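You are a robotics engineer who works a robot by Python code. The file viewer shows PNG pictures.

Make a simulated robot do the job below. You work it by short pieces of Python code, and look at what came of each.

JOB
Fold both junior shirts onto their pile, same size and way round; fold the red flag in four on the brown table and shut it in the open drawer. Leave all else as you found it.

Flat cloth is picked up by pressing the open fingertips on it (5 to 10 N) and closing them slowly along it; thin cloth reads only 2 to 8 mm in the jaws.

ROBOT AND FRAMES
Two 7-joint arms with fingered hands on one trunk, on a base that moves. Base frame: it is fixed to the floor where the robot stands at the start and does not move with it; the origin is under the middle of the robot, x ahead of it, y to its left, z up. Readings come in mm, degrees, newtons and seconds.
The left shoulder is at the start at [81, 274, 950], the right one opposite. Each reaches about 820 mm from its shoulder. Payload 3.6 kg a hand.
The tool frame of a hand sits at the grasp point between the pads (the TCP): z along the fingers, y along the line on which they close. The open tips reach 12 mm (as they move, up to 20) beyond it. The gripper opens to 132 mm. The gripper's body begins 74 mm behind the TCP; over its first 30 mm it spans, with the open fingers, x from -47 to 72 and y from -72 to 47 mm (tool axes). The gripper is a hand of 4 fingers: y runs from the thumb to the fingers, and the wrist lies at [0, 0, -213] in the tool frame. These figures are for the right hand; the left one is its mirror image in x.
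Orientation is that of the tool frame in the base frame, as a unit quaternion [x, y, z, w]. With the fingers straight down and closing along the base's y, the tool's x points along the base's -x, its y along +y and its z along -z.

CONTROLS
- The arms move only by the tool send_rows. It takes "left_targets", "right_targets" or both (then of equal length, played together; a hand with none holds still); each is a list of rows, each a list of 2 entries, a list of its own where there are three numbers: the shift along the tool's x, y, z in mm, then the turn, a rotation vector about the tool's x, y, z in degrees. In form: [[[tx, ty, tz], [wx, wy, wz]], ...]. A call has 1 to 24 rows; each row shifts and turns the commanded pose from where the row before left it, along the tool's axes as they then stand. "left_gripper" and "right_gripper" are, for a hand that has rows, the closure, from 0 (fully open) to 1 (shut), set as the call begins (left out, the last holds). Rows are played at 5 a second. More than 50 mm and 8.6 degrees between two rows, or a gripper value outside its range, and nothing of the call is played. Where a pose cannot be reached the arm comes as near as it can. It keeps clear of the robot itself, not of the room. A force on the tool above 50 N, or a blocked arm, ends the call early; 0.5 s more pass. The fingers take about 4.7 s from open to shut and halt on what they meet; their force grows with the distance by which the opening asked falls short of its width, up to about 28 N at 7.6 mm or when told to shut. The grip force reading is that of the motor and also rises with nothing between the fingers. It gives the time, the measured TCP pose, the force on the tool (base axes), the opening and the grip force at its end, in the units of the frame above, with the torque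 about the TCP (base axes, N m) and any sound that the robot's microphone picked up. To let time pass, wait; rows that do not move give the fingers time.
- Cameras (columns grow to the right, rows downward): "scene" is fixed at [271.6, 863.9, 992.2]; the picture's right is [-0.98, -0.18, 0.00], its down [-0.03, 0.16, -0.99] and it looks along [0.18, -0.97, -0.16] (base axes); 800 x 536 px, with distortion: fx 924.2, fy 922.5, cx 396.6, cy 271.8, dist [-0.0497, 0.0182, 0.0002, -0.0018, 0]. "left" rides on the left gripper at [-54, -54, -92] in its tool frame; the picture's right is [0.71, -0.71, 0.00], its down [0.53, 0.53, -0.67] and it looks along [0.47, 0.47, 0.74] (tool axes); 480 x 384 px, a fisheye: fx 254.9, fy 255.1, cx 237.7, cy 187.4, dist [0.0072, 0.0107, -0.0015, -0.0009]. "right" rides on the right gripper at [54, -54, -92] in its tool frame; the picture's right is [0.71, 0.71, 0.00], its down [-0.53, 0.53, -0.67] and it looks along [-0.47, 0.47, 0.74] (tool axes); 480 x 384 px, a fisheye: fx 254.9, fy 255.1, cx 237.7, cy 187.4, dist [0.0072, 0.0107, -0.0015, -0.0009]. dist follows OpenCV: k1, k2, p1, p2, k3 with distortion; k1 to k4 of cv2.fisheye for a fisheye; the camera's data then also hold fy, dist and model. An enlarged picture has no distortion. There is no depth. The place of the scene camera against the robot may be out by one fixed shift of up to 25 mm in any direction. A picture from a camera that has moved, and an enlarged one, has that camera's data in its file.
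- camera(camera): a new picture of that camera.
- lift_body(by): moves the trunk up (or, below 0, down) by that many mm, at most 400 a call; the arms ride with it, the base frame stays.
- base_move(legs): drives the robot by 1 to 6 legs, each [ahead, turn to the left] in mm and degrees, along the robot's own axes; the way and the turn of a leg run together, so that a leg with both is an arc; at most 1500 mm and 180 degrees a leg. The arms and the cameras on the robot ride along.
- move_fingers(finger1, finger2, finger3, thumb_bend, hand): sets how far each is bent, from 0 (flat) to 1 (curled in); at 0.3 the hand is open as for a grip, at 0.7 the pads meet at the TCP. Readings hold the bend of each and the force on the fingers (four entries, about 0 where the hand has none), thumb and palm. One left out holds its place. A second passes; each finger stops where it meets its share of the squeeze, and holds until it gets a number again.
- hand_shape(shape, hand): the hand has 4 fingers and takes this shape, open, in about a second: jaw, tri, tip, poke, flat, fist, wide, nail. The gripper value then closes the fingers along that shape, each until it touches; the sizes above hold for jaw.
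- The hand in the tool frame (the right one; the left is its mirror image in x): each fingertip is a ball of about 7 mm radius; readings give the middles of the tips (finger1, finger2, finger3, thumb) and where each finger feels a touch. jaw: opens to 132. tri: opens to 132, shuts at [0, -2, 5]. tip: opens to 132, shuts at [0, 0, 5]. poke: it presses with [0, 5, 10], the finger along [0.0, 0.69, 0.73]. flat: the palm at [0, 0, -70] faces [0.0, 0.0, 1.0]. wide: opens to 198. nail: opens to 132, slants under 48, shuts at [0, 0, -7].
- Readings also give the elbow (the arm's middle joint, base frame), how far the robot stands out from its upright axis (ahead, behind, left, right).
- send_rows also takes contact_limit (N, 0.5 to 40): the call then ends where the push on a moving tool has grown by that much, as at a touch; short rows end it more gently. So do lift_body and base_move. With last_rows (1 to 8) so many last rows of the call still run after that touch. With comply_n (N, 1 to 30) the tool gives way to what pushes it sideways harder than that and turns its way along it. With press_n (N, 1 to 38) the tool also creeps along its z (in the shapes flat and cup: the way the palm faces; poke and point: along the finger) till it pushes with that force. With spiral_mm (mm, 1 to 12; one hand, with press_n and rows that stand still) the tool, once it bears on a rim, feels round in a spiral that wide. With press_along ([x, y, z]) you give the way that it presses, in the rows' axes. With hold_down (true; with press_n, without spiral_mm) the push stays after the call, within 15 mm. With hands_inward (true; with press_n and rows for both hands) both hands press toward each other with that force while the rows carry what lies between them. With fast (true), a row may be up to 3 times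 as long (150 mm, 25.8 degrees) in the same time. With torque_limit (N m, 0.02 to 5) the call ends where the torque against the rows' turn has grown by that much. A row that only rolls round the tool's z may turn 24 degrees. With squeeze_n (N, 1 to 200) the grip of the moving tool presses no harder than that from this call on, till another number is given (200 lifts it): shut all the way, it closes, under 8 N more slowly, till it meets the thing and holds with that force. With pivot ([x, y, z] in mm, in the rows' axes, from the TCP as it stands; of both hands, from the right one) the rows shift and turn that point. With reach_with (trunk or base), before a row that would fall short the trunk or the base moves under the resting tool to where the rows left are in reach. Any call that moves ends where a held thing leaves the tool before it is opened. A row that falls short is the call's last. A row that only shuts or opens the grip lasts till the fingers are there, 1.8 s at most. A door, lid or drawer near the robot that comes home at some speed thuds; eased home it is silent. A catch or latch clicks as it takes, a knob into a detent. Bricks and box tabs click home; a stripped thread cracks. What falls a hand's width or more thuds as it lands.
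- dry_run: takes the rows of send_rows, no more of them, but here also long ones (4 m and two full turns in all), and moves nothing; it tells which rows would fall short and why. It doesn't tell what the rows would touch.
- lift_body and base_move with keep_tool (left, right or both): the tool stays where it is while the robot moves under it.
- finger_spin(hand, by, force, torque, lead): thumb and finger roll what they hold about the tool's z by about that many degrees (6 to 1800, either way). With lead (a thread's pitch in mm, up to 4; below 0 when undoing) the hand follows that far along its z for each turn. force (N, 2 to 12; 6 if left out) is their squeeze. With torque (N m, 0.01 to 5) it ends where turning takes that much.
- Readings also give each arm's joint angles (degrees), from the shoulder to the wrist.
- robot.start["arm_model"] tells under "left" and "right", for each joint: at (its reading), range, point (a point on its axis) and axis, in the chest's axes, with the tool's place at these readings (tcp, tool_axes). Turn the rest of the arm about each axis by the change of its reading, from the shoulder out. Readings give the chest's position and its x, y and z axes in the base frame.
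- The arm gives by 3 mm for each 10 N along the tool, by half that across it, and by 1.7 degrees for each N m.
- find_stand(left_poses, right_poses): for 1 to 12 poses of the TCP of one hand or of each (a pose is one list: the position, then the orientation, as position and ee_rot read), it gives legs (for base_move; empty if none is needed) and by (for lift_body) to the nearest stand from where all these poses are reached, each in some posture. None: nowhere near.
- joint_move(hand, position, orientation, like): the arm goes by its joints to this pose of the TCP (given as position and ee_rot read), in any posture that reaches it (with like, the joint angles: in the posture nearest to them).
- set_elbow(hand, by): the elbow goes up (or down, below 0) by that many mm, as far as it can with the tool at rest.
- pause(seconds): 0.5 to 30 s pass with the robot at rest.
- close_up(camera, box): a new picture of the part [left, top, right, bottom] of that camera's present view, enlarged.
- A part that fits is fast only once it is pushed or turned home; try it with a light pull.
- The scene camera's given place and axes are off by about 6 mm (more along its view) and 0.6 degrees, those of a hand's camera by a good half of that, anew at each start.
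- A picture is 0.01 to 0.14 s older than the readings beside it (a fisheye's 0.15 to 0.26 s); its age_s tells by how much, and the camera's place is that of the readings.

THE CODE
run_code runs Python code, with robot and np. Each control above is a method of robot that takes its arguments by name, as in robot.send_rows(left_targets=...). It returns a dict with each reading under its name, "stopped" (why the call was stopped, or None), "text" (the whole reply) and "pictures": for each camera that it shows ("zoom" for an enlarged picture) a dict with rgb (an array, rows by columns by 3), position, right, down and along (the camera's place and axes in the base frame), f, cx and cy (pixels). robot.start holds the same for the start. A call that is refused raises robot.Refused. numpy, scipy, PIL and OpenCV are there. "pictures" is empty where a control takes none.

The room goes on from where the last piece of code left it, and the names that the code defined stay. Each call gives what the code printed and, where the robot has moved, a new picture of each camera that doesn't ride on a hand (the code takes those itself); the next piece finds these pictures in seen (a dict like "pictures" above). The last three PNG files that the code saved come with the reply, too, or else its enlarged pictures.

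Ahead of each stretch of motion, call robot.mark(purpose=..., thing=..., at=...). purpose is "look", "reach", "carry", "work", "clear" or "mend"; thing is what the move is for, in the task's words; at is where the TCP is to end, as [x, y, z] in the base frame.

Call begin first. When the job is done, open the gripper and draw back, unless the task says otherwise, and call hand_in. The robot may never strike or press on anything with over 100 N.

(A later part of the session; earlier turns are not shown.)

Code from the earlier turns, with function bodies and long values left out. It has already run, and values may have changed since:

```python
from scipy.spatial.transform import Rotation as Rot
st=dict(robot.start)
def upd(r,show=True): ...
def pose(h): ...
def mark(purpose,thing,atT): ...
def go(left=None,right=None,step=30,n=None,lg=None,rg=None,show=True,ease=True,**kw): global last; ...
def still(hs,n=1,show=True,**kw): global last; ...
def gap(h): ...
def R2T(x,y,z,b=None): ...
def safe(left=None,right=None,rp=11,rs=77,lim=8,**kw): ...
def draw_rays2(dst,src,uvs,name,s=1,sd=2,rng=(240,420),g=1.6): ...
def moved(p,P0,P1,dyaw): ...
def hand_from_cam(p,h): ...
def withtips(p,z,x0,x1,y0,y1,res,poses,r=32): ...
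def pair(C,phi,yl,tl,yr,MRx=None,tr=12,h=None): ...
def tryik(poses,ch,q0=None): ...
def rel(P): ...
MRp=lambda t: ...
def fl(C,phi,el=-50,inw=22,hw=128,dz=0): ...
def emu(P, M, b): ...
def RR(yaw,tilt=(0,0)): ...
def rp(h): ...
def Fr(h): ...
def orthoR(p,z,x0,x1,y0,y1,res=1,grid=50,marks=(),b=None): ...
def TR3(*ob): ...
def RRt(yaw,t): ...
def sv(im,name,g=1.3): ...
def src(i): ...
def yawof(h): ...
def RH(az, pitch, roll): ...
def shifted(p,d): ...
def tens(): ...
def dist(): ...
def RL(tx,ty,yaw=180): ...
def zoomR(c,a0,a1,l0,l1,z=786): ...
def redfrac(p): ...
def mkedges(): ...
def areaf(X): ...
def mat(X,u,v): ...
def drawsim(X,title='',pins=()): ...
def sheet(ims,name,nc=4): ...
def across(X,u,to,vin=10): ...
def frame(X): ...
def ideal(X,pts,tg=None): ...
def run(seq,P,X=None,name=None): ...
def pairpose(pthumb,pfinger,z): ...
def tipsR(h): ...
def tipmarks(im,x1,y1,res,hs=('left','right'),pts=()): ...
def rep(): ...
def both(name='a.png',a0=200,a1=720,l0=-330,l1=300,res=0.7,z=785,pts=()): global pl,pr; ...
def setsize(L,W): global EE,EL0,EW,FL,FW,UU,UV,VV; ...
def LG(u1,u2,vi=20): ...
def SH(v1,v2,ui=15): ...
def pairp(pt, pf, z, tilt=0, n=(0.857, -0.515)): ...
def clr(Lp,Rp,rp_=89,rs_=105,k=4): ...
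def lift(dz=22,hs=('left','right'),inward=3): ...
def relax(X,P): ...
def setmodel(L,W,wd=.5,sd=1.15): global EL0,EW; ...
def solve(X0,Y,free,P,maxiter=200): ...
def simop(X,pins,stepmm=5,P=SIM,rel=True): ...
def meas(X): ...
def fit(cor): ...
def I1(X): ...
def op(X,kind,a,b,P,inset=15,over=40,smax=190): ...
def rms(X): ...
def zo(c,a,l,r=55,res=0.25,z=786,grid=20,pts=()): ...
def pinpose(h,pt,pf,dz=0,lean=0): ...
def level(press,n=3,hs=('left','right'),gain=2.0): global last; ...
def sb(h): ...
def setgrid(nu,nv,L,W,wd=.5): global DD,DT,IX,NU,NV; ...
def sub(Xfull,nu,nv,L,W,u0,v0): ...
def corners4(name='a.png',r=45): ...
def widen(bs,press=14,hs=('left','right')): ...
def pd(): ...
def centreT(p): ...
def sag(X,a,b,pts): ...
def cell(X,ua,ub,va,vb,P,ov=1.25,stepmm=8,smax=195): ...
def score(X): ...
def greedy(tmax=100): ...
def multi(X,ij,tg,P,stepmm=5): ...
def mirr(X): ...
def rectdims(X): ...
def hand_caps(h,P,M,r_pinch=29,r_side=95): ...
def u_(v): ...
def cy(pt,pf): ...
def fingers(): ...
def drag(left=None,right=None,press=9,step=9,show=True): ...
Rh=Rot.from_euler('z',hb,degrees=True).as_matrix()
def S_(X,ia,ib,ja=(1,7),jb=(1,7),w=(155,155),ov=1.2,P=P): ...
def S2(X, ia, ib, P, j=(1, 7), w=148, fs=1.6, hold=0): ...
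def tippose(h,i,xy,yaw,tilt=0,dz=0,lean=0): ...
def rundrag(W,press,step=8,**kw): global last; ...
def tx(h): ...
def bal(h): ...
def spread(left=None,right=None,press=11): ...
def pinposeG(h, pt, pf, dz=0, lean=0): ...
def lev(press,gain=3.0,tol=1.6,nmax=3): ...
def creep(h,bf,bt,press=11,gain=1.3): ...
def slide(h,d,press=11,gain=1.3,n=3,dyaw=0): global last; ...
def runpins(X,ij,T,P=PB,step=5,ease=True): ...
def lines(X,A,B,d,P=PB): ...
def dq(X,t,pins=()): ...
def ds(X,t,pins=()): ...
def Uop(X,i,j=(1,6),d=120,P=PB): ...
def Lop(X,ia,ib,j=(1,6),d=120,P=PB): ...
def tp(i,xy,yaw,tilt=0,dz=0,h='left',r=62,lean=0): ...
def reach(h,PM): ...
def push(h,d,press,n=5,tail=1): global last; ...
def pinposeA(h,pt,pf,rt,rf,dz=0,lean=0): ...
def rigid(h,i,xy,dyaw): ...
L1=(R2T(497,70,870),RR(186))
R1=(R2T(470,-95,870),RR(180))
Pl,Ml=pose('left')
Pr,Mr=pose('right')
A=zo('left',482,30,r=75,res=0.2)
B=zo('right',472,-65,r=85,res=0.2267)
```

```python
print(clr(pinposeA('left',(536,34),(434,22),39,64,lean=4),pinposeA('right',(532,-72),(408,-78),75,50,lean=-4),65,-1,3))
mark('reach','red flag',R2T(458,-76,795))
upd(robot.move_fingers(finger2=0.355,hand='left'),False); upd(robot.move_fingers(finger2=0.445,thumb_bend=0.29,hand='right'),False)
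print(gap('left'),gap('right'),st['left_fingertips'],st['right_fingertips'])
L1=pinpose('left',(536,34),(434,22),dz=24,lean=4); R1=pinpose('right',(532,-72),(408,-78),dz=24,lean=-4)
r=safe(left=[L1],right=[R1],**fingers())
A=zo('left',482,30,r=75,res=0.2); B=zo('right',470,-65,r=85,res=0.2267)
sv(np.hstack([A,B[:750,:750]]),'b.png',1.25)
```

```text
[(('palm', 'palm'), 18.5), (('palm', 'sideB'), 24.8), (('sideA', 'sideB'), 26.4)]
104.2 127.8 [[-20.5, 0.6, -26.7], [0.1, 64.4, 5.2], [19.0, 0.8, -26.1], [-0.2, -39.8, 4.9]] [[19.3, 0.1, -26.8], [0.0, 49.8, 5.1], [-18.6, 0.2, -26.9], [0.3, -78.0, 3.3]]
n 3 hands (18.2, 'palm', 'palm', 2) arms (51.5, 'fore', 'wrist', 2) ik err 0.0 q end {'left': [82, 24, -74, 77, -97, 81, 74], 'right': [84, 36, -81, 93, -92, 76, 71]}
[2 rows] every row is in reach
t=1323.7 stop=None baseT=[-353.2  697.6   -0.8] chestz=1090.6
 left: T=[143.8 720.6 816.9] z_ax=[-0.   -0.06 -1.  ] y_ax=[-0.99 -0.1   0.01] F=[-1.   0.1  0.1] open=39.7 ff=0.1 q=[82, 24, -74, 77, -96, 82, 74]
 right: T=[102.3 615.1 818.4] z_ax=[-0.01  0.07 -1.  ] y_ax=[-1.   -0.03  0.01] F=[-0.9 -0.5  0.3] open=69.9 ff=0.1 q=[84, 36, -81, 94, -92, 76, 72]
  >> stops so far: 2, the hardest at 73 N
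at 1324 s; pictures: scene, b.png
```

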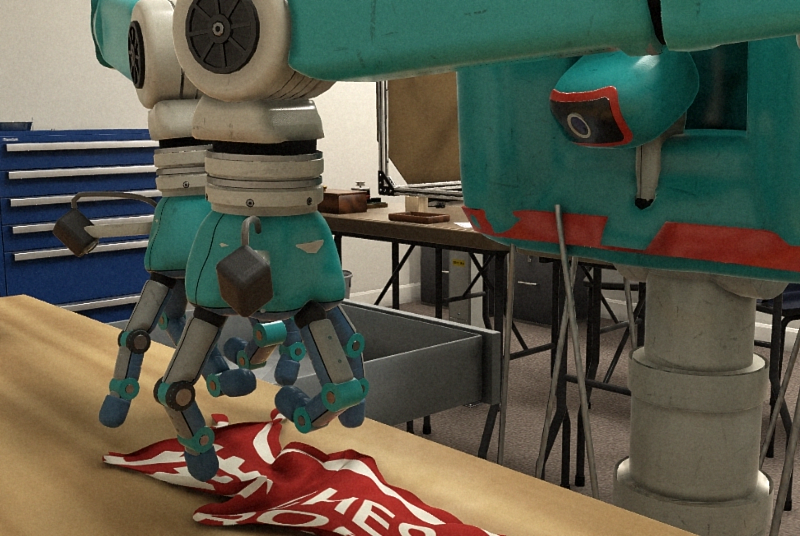

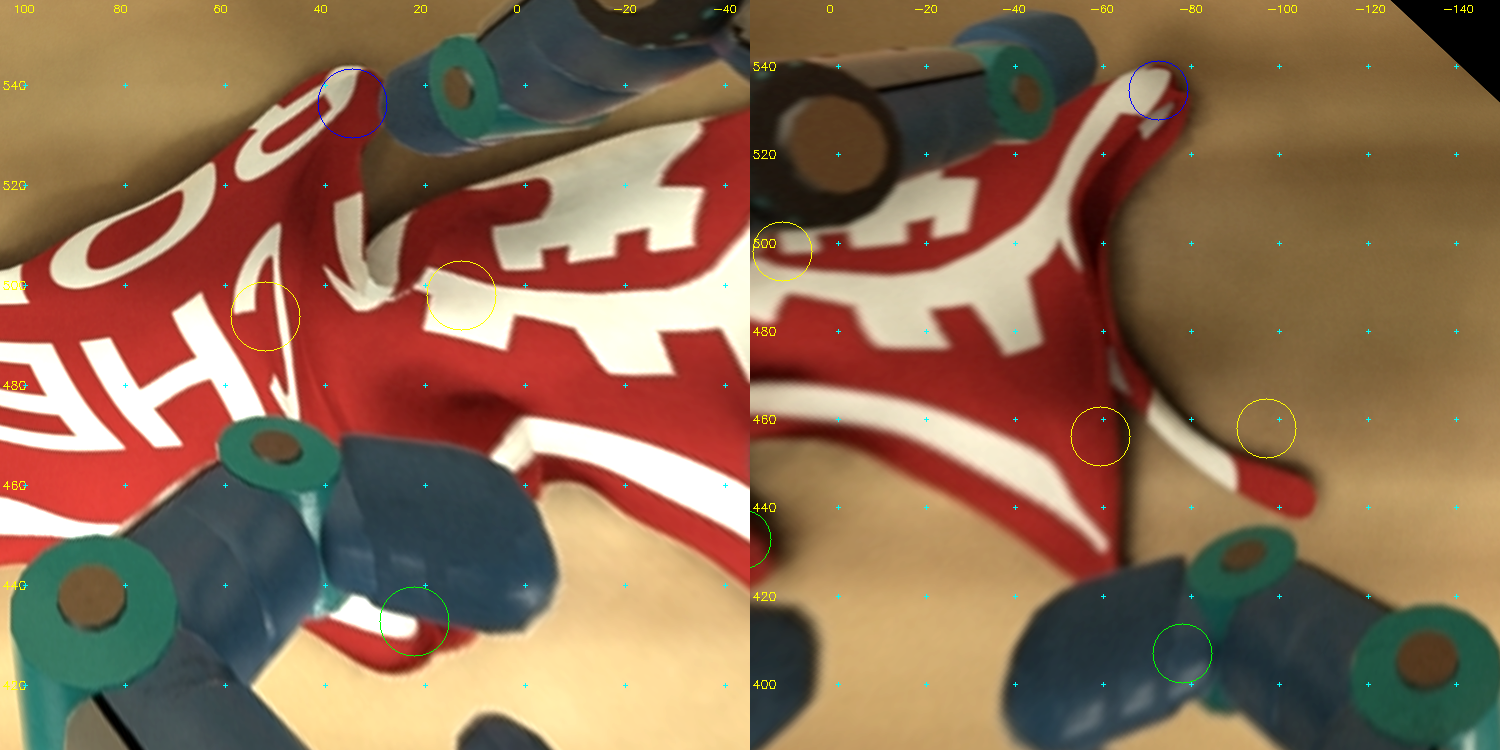

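```python
L1=pinpose('left',(536.5,36),(433,24),dz=4,lean=4); R1=pinpose('right',(531,-68),(403.5,-77.5),dz=4,lean=-4)
go(left=[L1],right=[R1],step=12,show=False)
mark('work','red flag',R2T(458,-165,795))
still(['left','right'],3,show=False,press_n=9); level(14,3,gain=1.0); level(18,3,gain=0.7); print(sb('left'),'|',sb('right')); rep()
A=zo('left',482,30,r=75,res=0.2); B=zo('right',470,-65,r=85,res=0.2267)
sv(np.hstack([A,B[:750,:750]]),'b.png',1.25)
```

```text
left N17.1 f7.2 t9.9 gap 106 bend [0.76, 0.34, 0.77, 0.5] | right N12.8 f3.8 t9.0 gap 129 bend [0.77, 0.44, 0.76, 0.31]
None d 112.4 tens (-4.0, -3.3)
  left [498.8  30.6 793.1] yaw 186.8 F [ 0.5  4.2 17.1] tq [-0.1   0.06  0.02] [0.1, 0.0, 0.0, 0.0, 0.0, 0.1] [0.76, 0.34, 0.77, 0.5] [[495.3, 52.9, 818.1], [433.3, 22.7, 787.5], [499.7, 13.8, 820.6], [538.4, 35.1, 788.5]]
  right [452.7 -71.9 793.2] yaw 184.6 F [-2.6 -2.4 12.8] tq [ 0.05 -0.5   0.  ] [0.0, 4.5, 0.0, 0.0, 0.0, 0.0] [0.77, 0.44, 0.76, 0.31] [[454.6, -93.0, 818.5], [403.4, -74.9, 790.9], [451.5, -55.4, 821.4], [532.0, -65.8, 789.6]]
at 1328 s; pictures: scene, b.png
```

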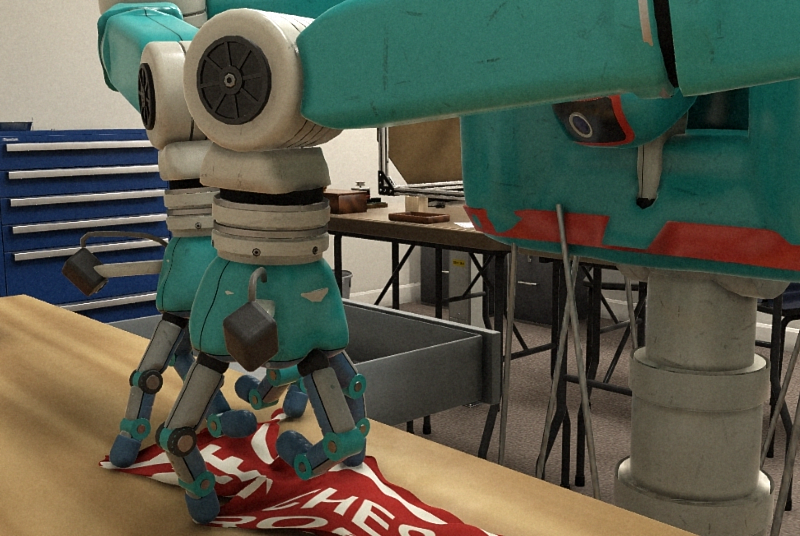

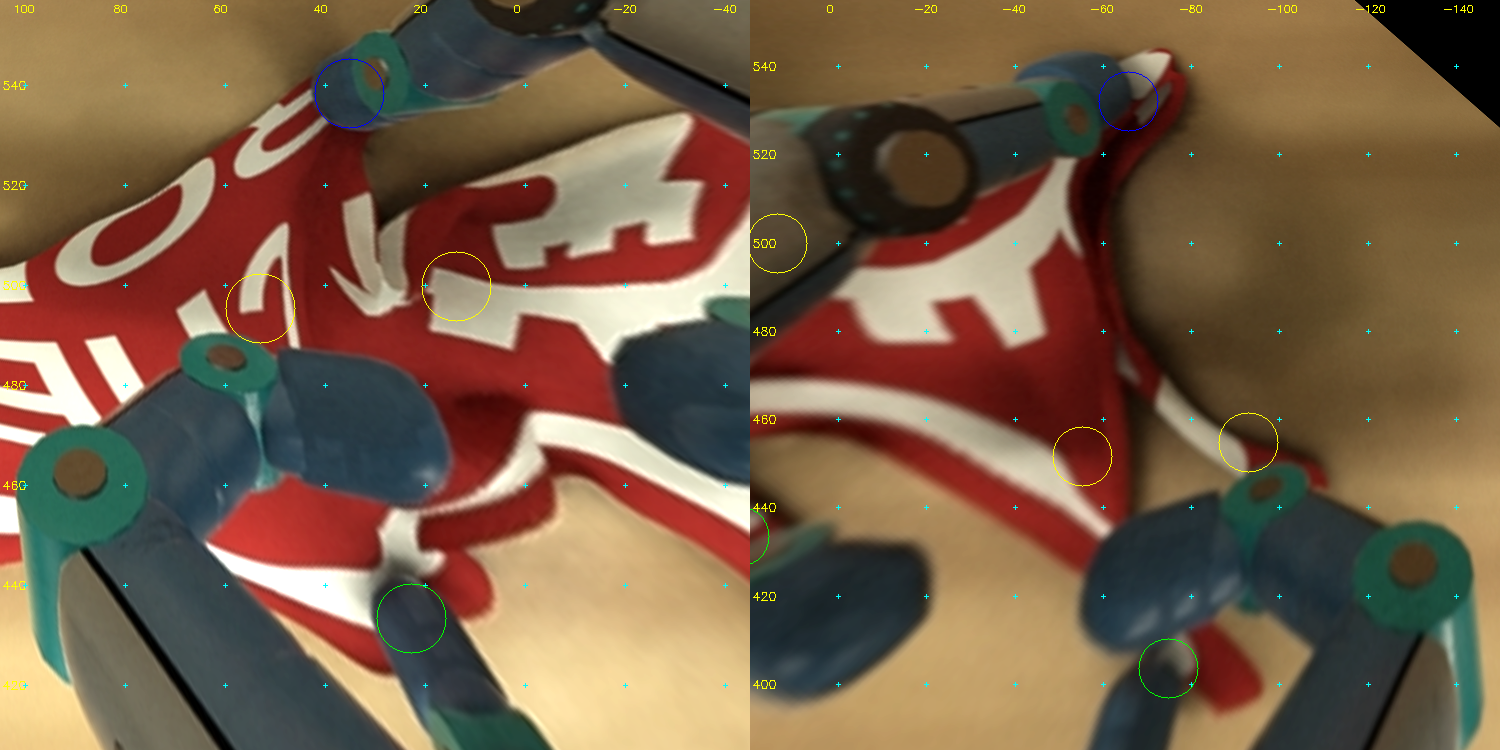

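```python
mark('mend','red flag',R2T(455,-76,795))
R1=pinpose('right',(533,-68),(406,-80.5),dz=11,lean=-3); R2=pinpose('right',(533,-68),(406,-80.5),dz=3,lean=-3)
P,M=pose('right'); r=go(right=[(P+[0,0,9],M),R1,R2],step=8,show=False); print(r['stopped'])
if r['stopped']: go(right=[R1,R2],step=8,show=False)
mark('work','red flag',R2T(458,-165,795))
still(['left','right'],3,show=False,press_n=12); level(17,3,gain=0.7); level(18,3,gain=0.7); print(sb('left'),'|',sb('right')); rep()
A=zo('left',482,30,r=75,res=0.2); B=zo('right',470,-65,r=85,res=0.2267)
sv(np.hstack([A,B[:750,:750]]),'b.png',1.25)
```

```text
None
left N16.7 f8.3 t8.4 gap 106 bend [0.76, 0.34, 0.77, 0.5] | right N21.1 f16.0 t5.1 gap 128 bend [0.77, 0.44, 0.76, 0.3]
None d 115.6 tens (-2.4, -2.9)
  left [498.8  30.6 793. ] yaw 186.9 F [ 0.5  2.7 16.7] tq [-0.11  0.21  0.02] [0.1, 0.0, 0.1, 0.1, 0.0, 0.1] [0.76, 0.34, 0.77, 0.5] [[495.3, 52.9, 818.0], [432.8, 22.9, 788.4], [499.8, 13.7, 820.5], [537.6, 34.7, 788.9]]
  right [454.9 -76.3 795.1] yaw 185.6 F [-0.6 -2.5 21.1] tq [-0.06  0.37  0.07] [0.1, 16.6, 0.0, 0.0, 0.1, 0.0] [0.77, 0.44, 0.76, 0.3] [[457.5, -96.9, 820.8], [406.6, -80.6, 790.4], [453.8, -59.2, 822.9], [533.6, -68.7, 790.3]]
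at 1333 s; pictures: scene, b.png
```

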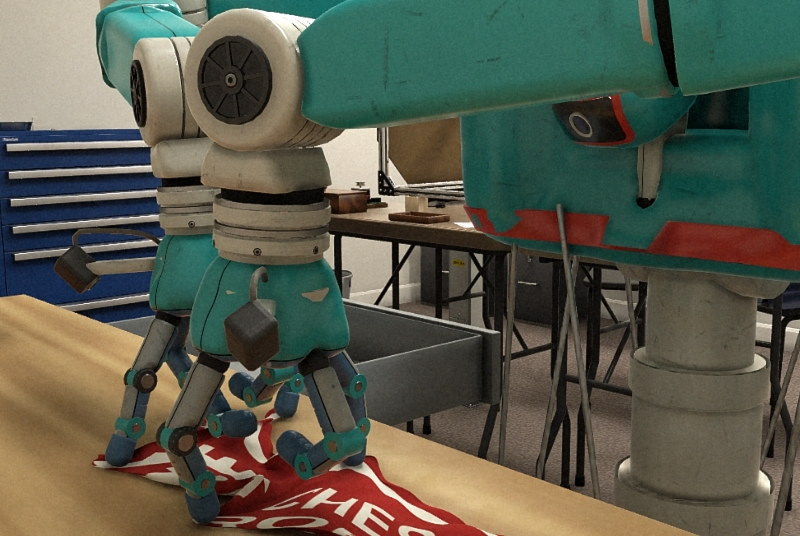

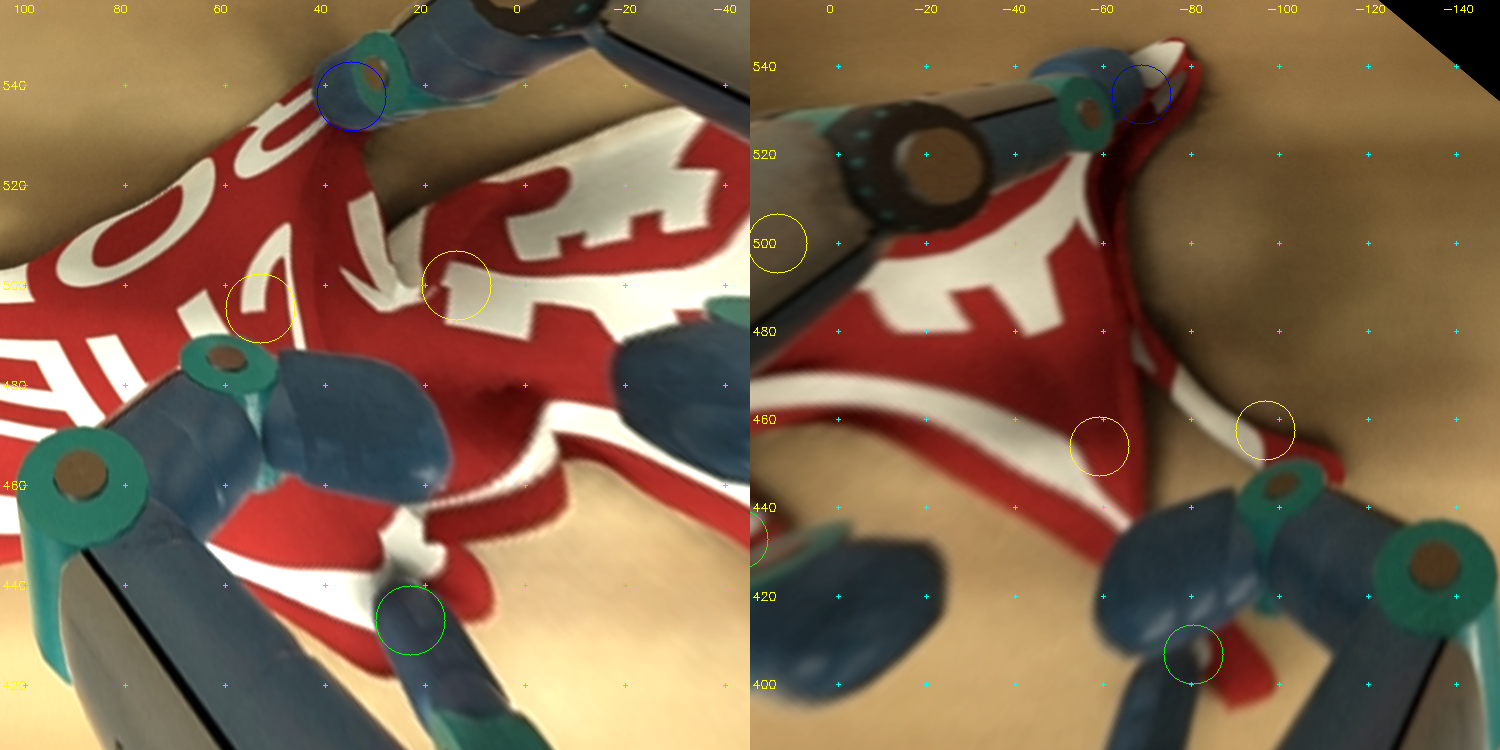

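```python
level(18,3,gain=0.5); print(sb('left'),'|',sb('right'))
x=slide('right',(0,-22),press=18,gain=0.5,n=4); print(st['right_finger forces'])
A=zo('left',470,-60,r=85,res=0.2267); B=zo('right',470,-80,r=85,res=0.2267)
sv(np.hstack([A[:750,:750],B[:750,:750]]),'b.png',1.25)
```

```text
left N16.6 f8.3 t8.3 gap 105 bend [0.76, 0.34, 0.77, 0.5] | right N19.4 f15.0 t4.4 gap 128 bend [0.77, 0.45, 0.76, 0.3]
None right N20.7 f15.5 t5.2 gap 134 bend [0.77, 0.42, 0.76, 0.3] thumb [534.9 -87.3] finger [401.1 -99.8] tens (-2.6, 3.1) | other left N18.0 f9.3 t8.7 gap 105 b
[0.0, 16.8, 0.1, 0.0, 0.0, 0.0]
at 1336 s; pictures: scene, b.png
```

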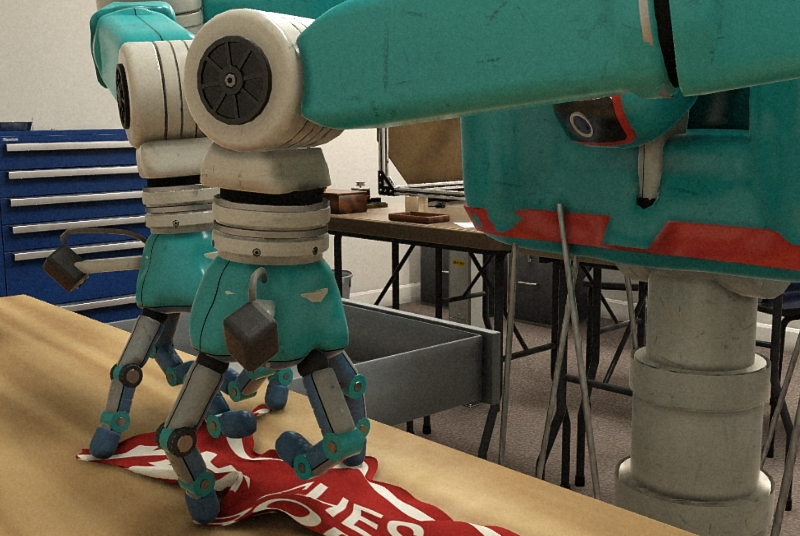

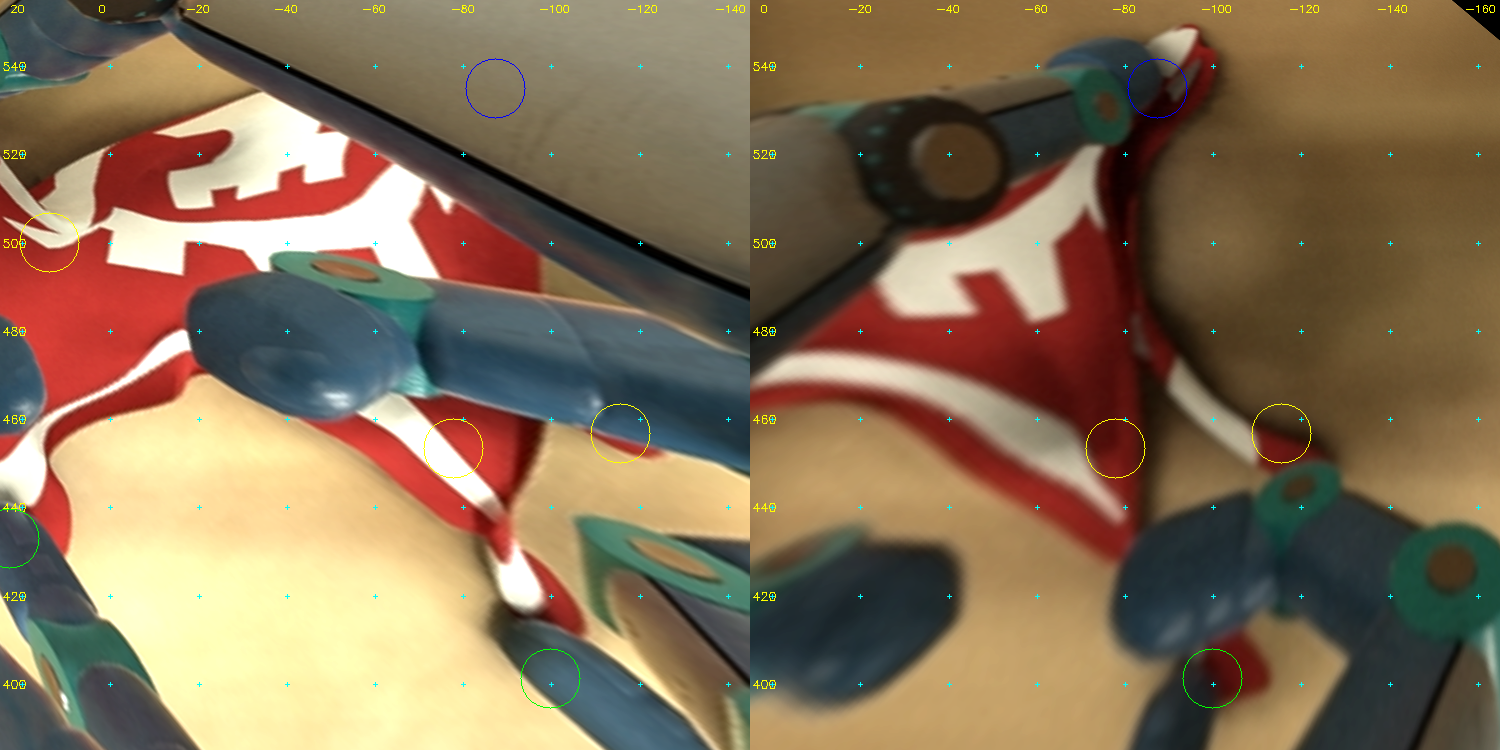

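```python
def rock(h,i,deg,dyaw=0,dz=0):
    P,M=pose(h); t=np.array(st[h+'_fingertips'][i]); W=P+M@t+[0,0,dz]
    M2=Rot.from_euler('z',dyaw,degrees=True).as_matrix()@M@Rot.from_euler('x',deg,degrees=True).as_matrix(); return (W-M2@t,M2)
mark('mend','red flag',R2T(458,-93,795))
still(['left','right'],2,show=False,press_n=9)
r=go(right=[rock('right',3,-9,dyaw=-1.5,dz=-0.5)],step=8,show=False); print(r['stopped'],Fr('right'))
upd(robot.move_fingers(finger2=0.495,hand='right'),False); print(gap('right'),tipsR('right'))
A=zo('left',450,-80,r=60,res=0.16); B=zo('right',450,-80,r=60,res=0.16)
sv(np.hstack([A[:750,:750],B[:750,:750]]),'b.png',1.25)
z=robot.close_up(camera='scene',box=[200,340,334,430])['pictures']['zoom']; sv(z['rgb'],'c.png',1.3)
```

```text
None [-1.5  0.3  7.1]
121.7 [[ 462.4 -116.4  830.2]
 [ 415.5  -99.   807.1]
 [ 459.6  -78.7  832.3]
 [ 535.7  -89.9  790.1]]
at 1339 s; pictures: scene, b.png, c.png
```

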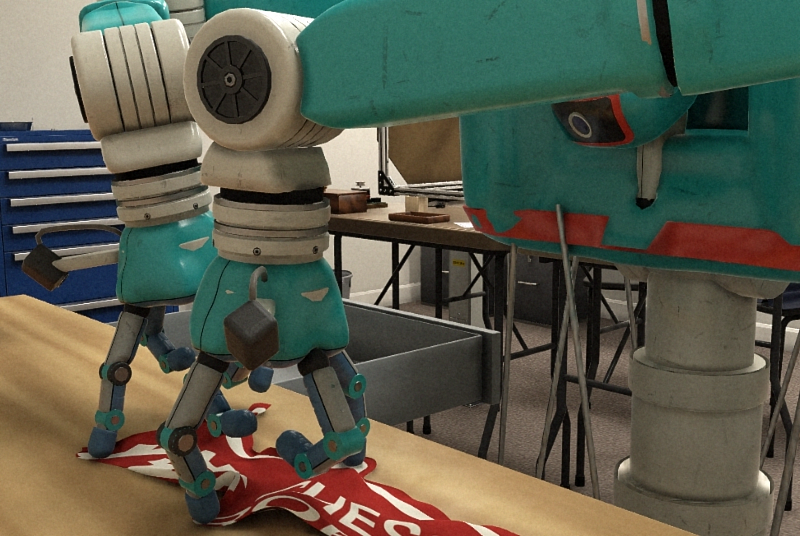

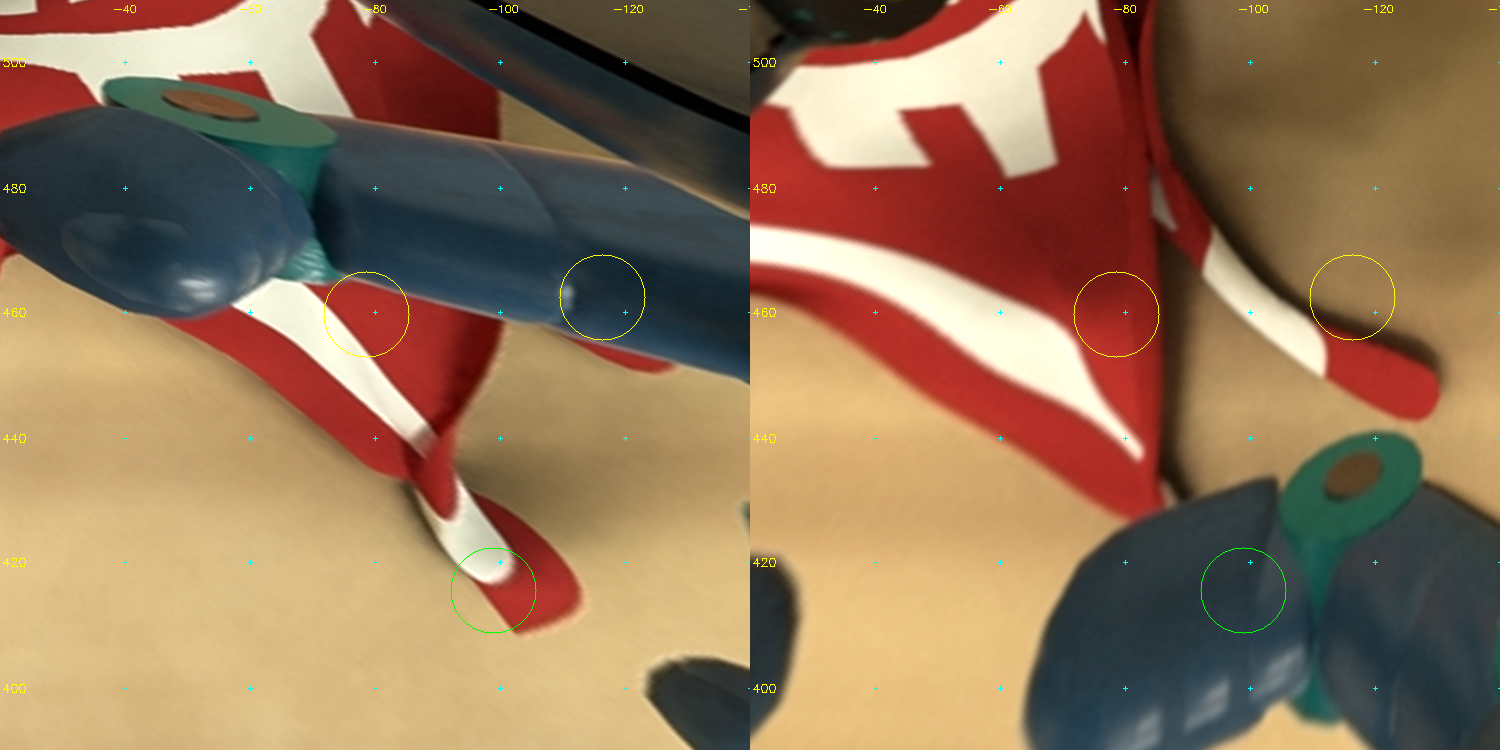

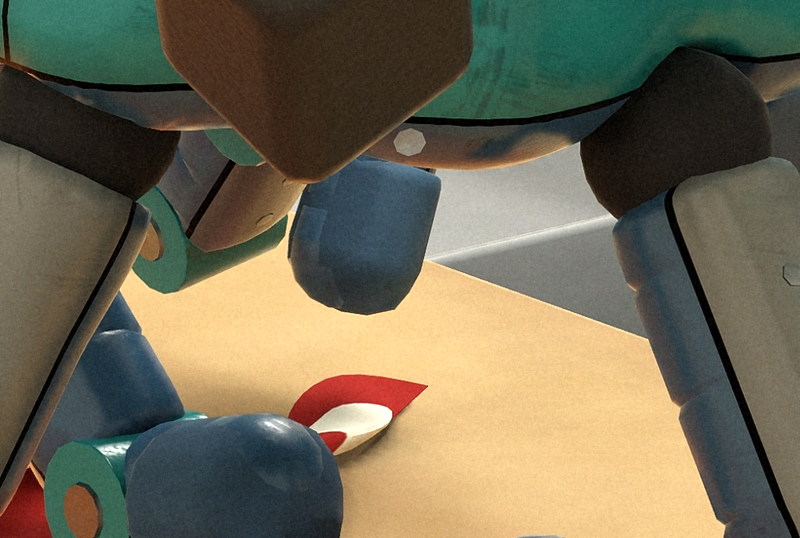

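```python
r=go(right=[rock('right',3,7.5,dyaw=1.6,dz=-0.3)],step=8,show=False)
mark('work','red flag',R2T(458,-165,795))
still(['left','right'],2,show=False,press_n=12); level(16,3,gain=0.7); level(18,3,gain=0.7); print(sb('left'),'|',sb('right')); rep()
A=zo('left',450,-80,r=60,res=0.16); B=zo('right',450,-80,r=60,res=0.16)
sv(np.hstack([A[:750,:750],B[:750,:750]]),'b.png',1.25)
```

```text
left N18.5 f9.5 t9.0 gap 105 bend [0.76, 0.34, 0.77, 0.5] | right N17.7 f8.0 t9.7 gap 122 bend [0.77, 0.49, 0.76, 0.3]
None d 136.0 tens (-3.2, -3.5)
  left [498.9  30.6 793. ] yaw 186.9 F [ 0.9  3.2 18.5] tq [-0.1   0.26  0.03] [0.0, 0.0, 0.0, 0.0, 0.1, 0.0] [0.76, 0.34, 0.77, 0.5] [[495.4, 52.8, 818.0], [433.4, 22.3, 788.4], [499.8, 13.7, 820.5], [537.4, 35.0, 788.3]]
  right [454.5 -98.  794.1] yaw 185.8 F [-2.8 -2.6 17.7] tq [ 0.05 -0.4  -0.04] [0.0, 0.1, 0.1, 0.1, 0.0, 0.0] [0.77, 0.49, 0.76, 0.3] [[457.2, -118.5, 819.8], [412.7, -101.8, 791.3], [453.3, -80.9, 821.9], [534.6, -89.9, 790.1]]
at 1343 s; pictures: scene, b.png
```

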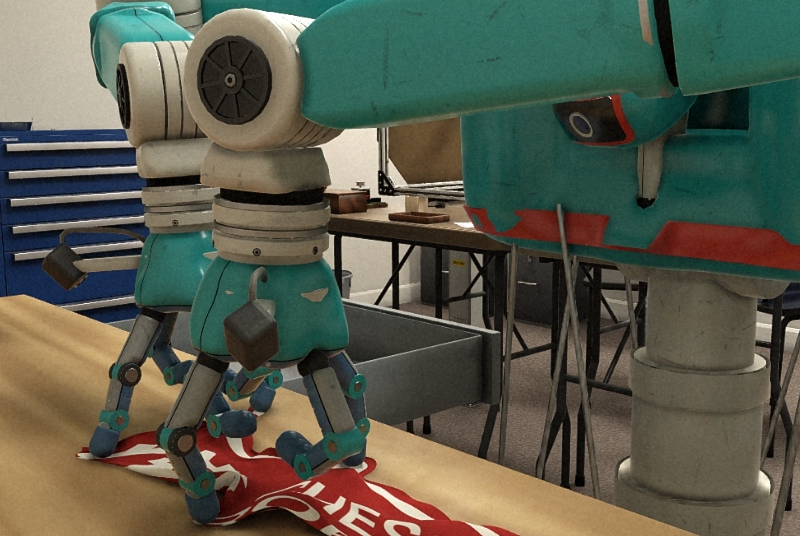

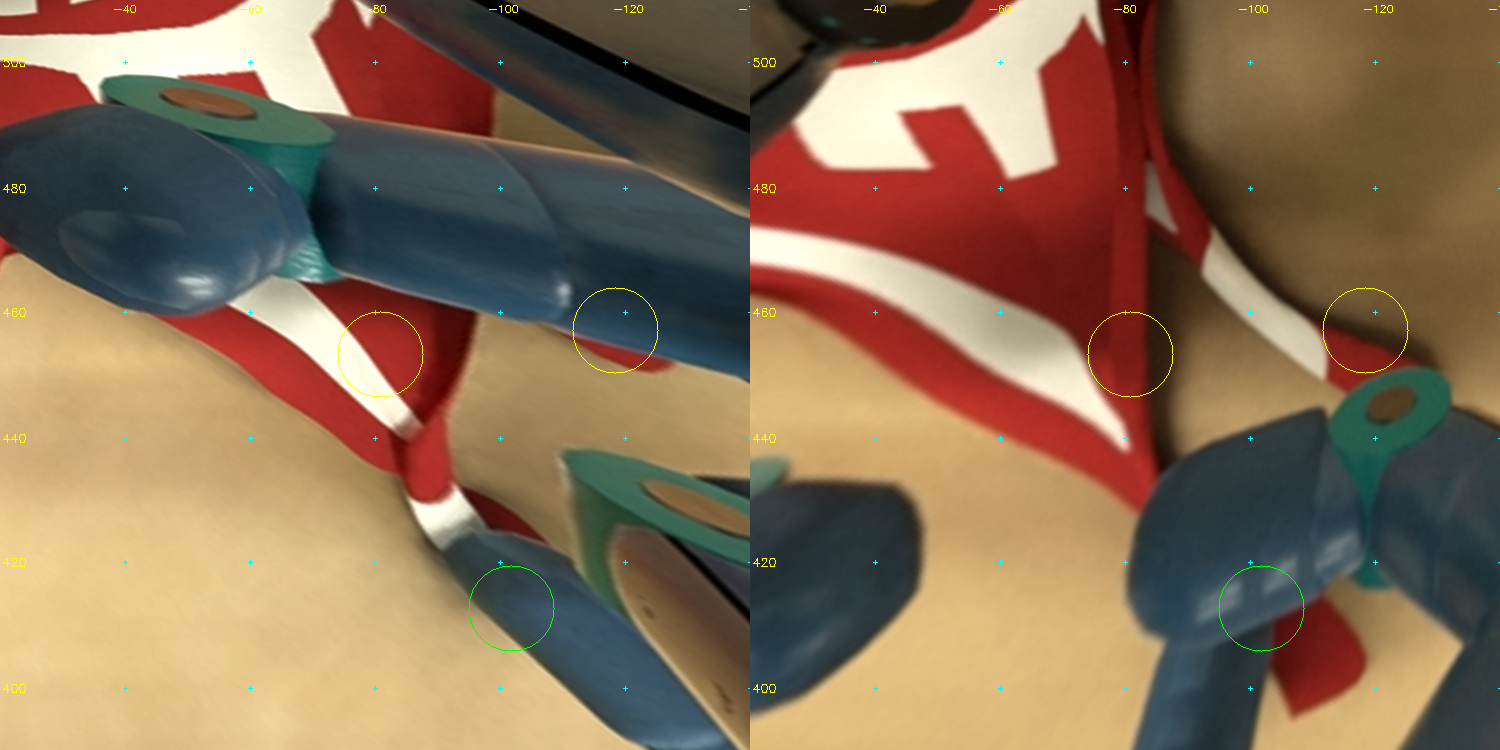

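```python
x=slide('right',(0,-50),press=19,gain=0.5,n=8,dyaw=4); print(st['right_finger forces'],st['left_finger forces'])
both('a.png',a0=380,a1=620,l0=-200,l1=240,res=0.5)
A=zo('left',482,20,r=75,res=0.2); B=zo('right',470,-125,r=85,res=0.2267)
sv(np.hstack([A,B[:750,:750]]),'b.png',1.25)
```

```text
None right N19.9 f11.7 t8.2 gap 119 bend [0.77, 0.51, 0.76, 0.3] thumb [ 535.7 -130.6] finger [ 418.3 -149.9] tens (-2.6, 5.6) | other left N18.1 f7.6 t10.5 gap 105 
[0.0, 0.0, 0.0, 0.1, 0.0, 0.0] [0.0, 0.0, 0.1, 0.0, 0.0, 0.0]
at 1345 s; pictures: scene, a.png, b.png
```

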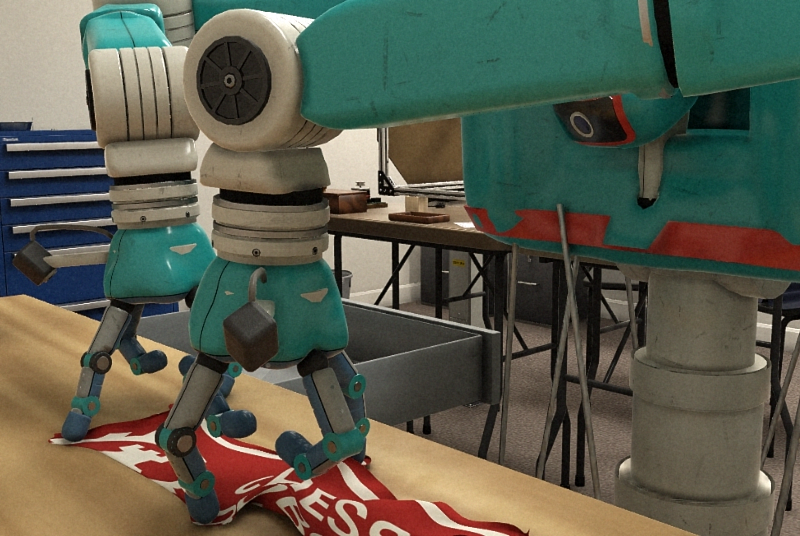

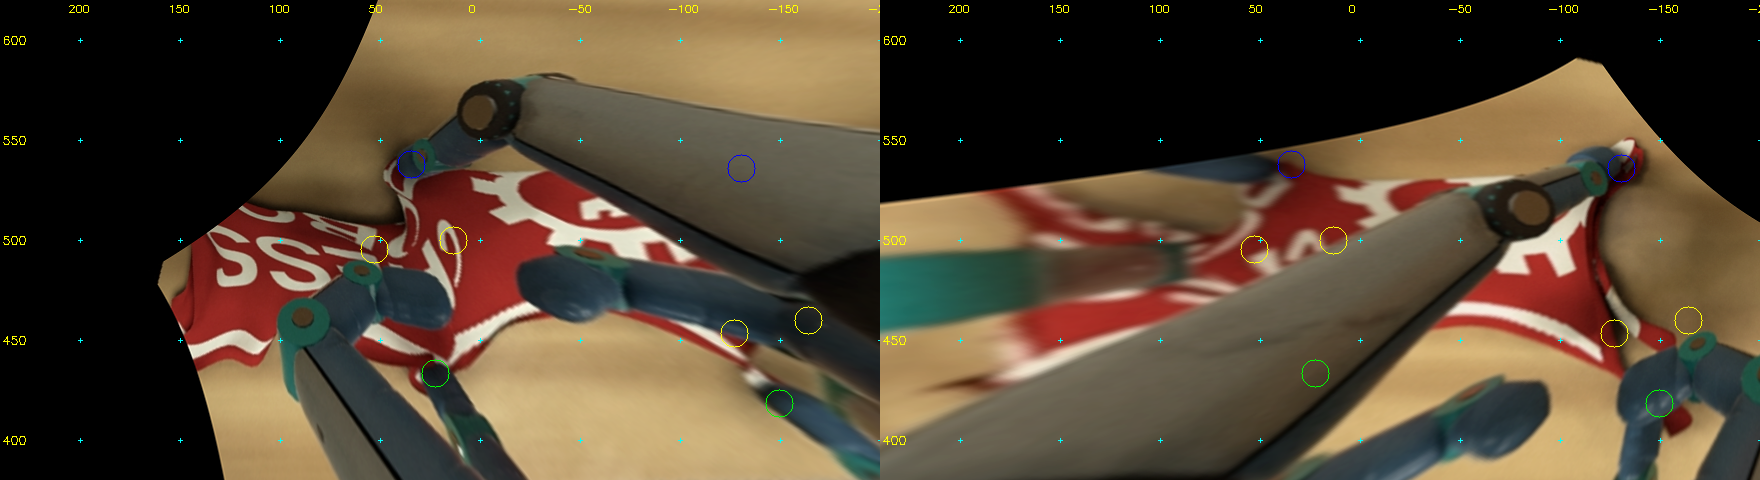

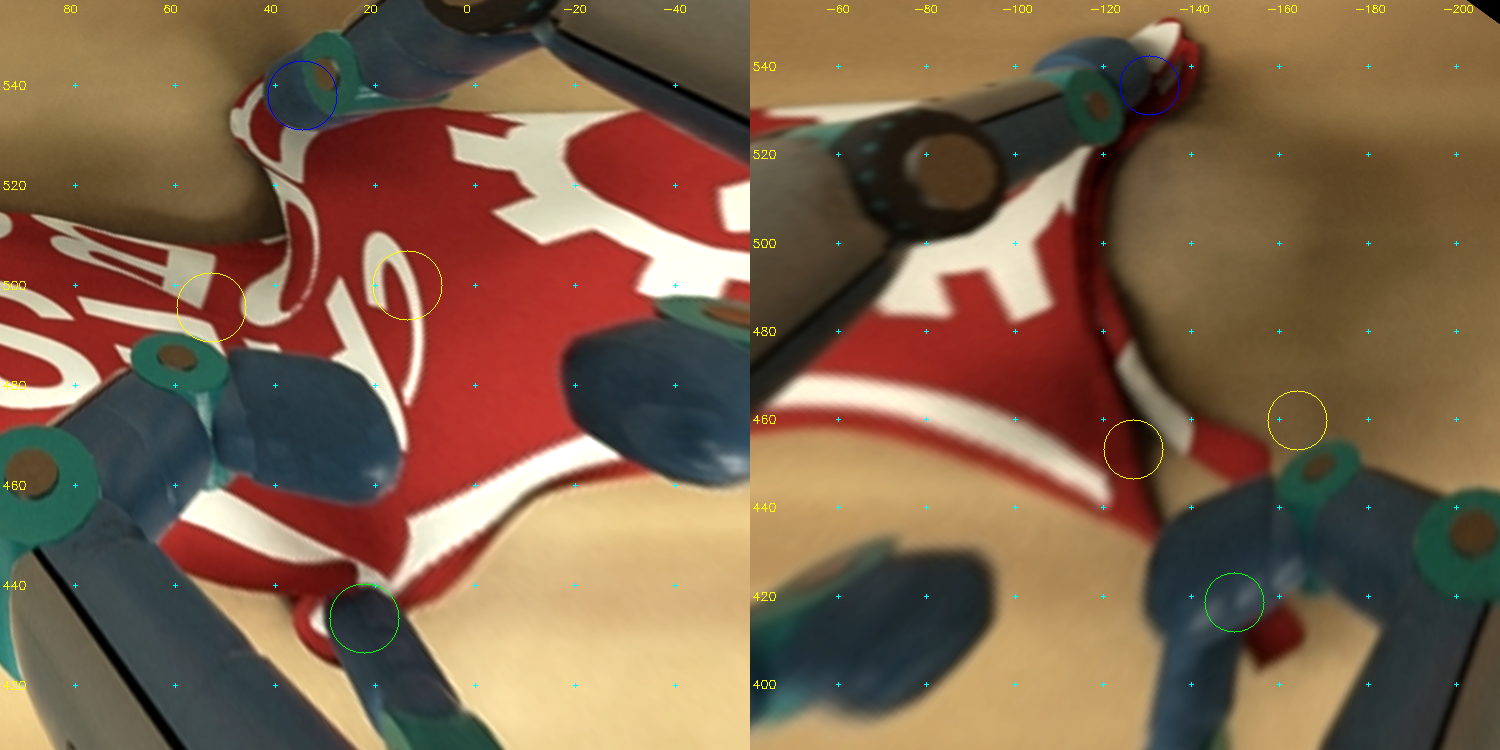

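```python
x=slide('right',(-1,-25),press=20,gain=0.5,n=4,dyaw=3); print(st['right_finger forces'],st['left_finger forces'])
both('a.png',a0=380,a1=620,l0=-220,l1=220,res=0.5)
A=zo('left',482,20,r=75,res=0.2); B=zo('right',470,-145,r=85,res=0.2267)
sv(np.hstack([A,B[:750,:750]]),'b.png',1.25)
```

```text
None right N20.8 f13.0 t7.8 gap 116 bend [0.77, 0.54, 0.76, 0.3] thumb [ 534.6 -149.3] finger [ 421.  -175.2] tens (-1.6, 7.6) | other left N19.4 f7.6 t11.8 gap 105 
[0.1, 0.3, 0.1, 0.0, 0.0, 0.0] [0.1, 0.0, 0.1, 0.0, 0.0, 0.0]
at 1347 s; pictures: scene, a.png, b.png
```

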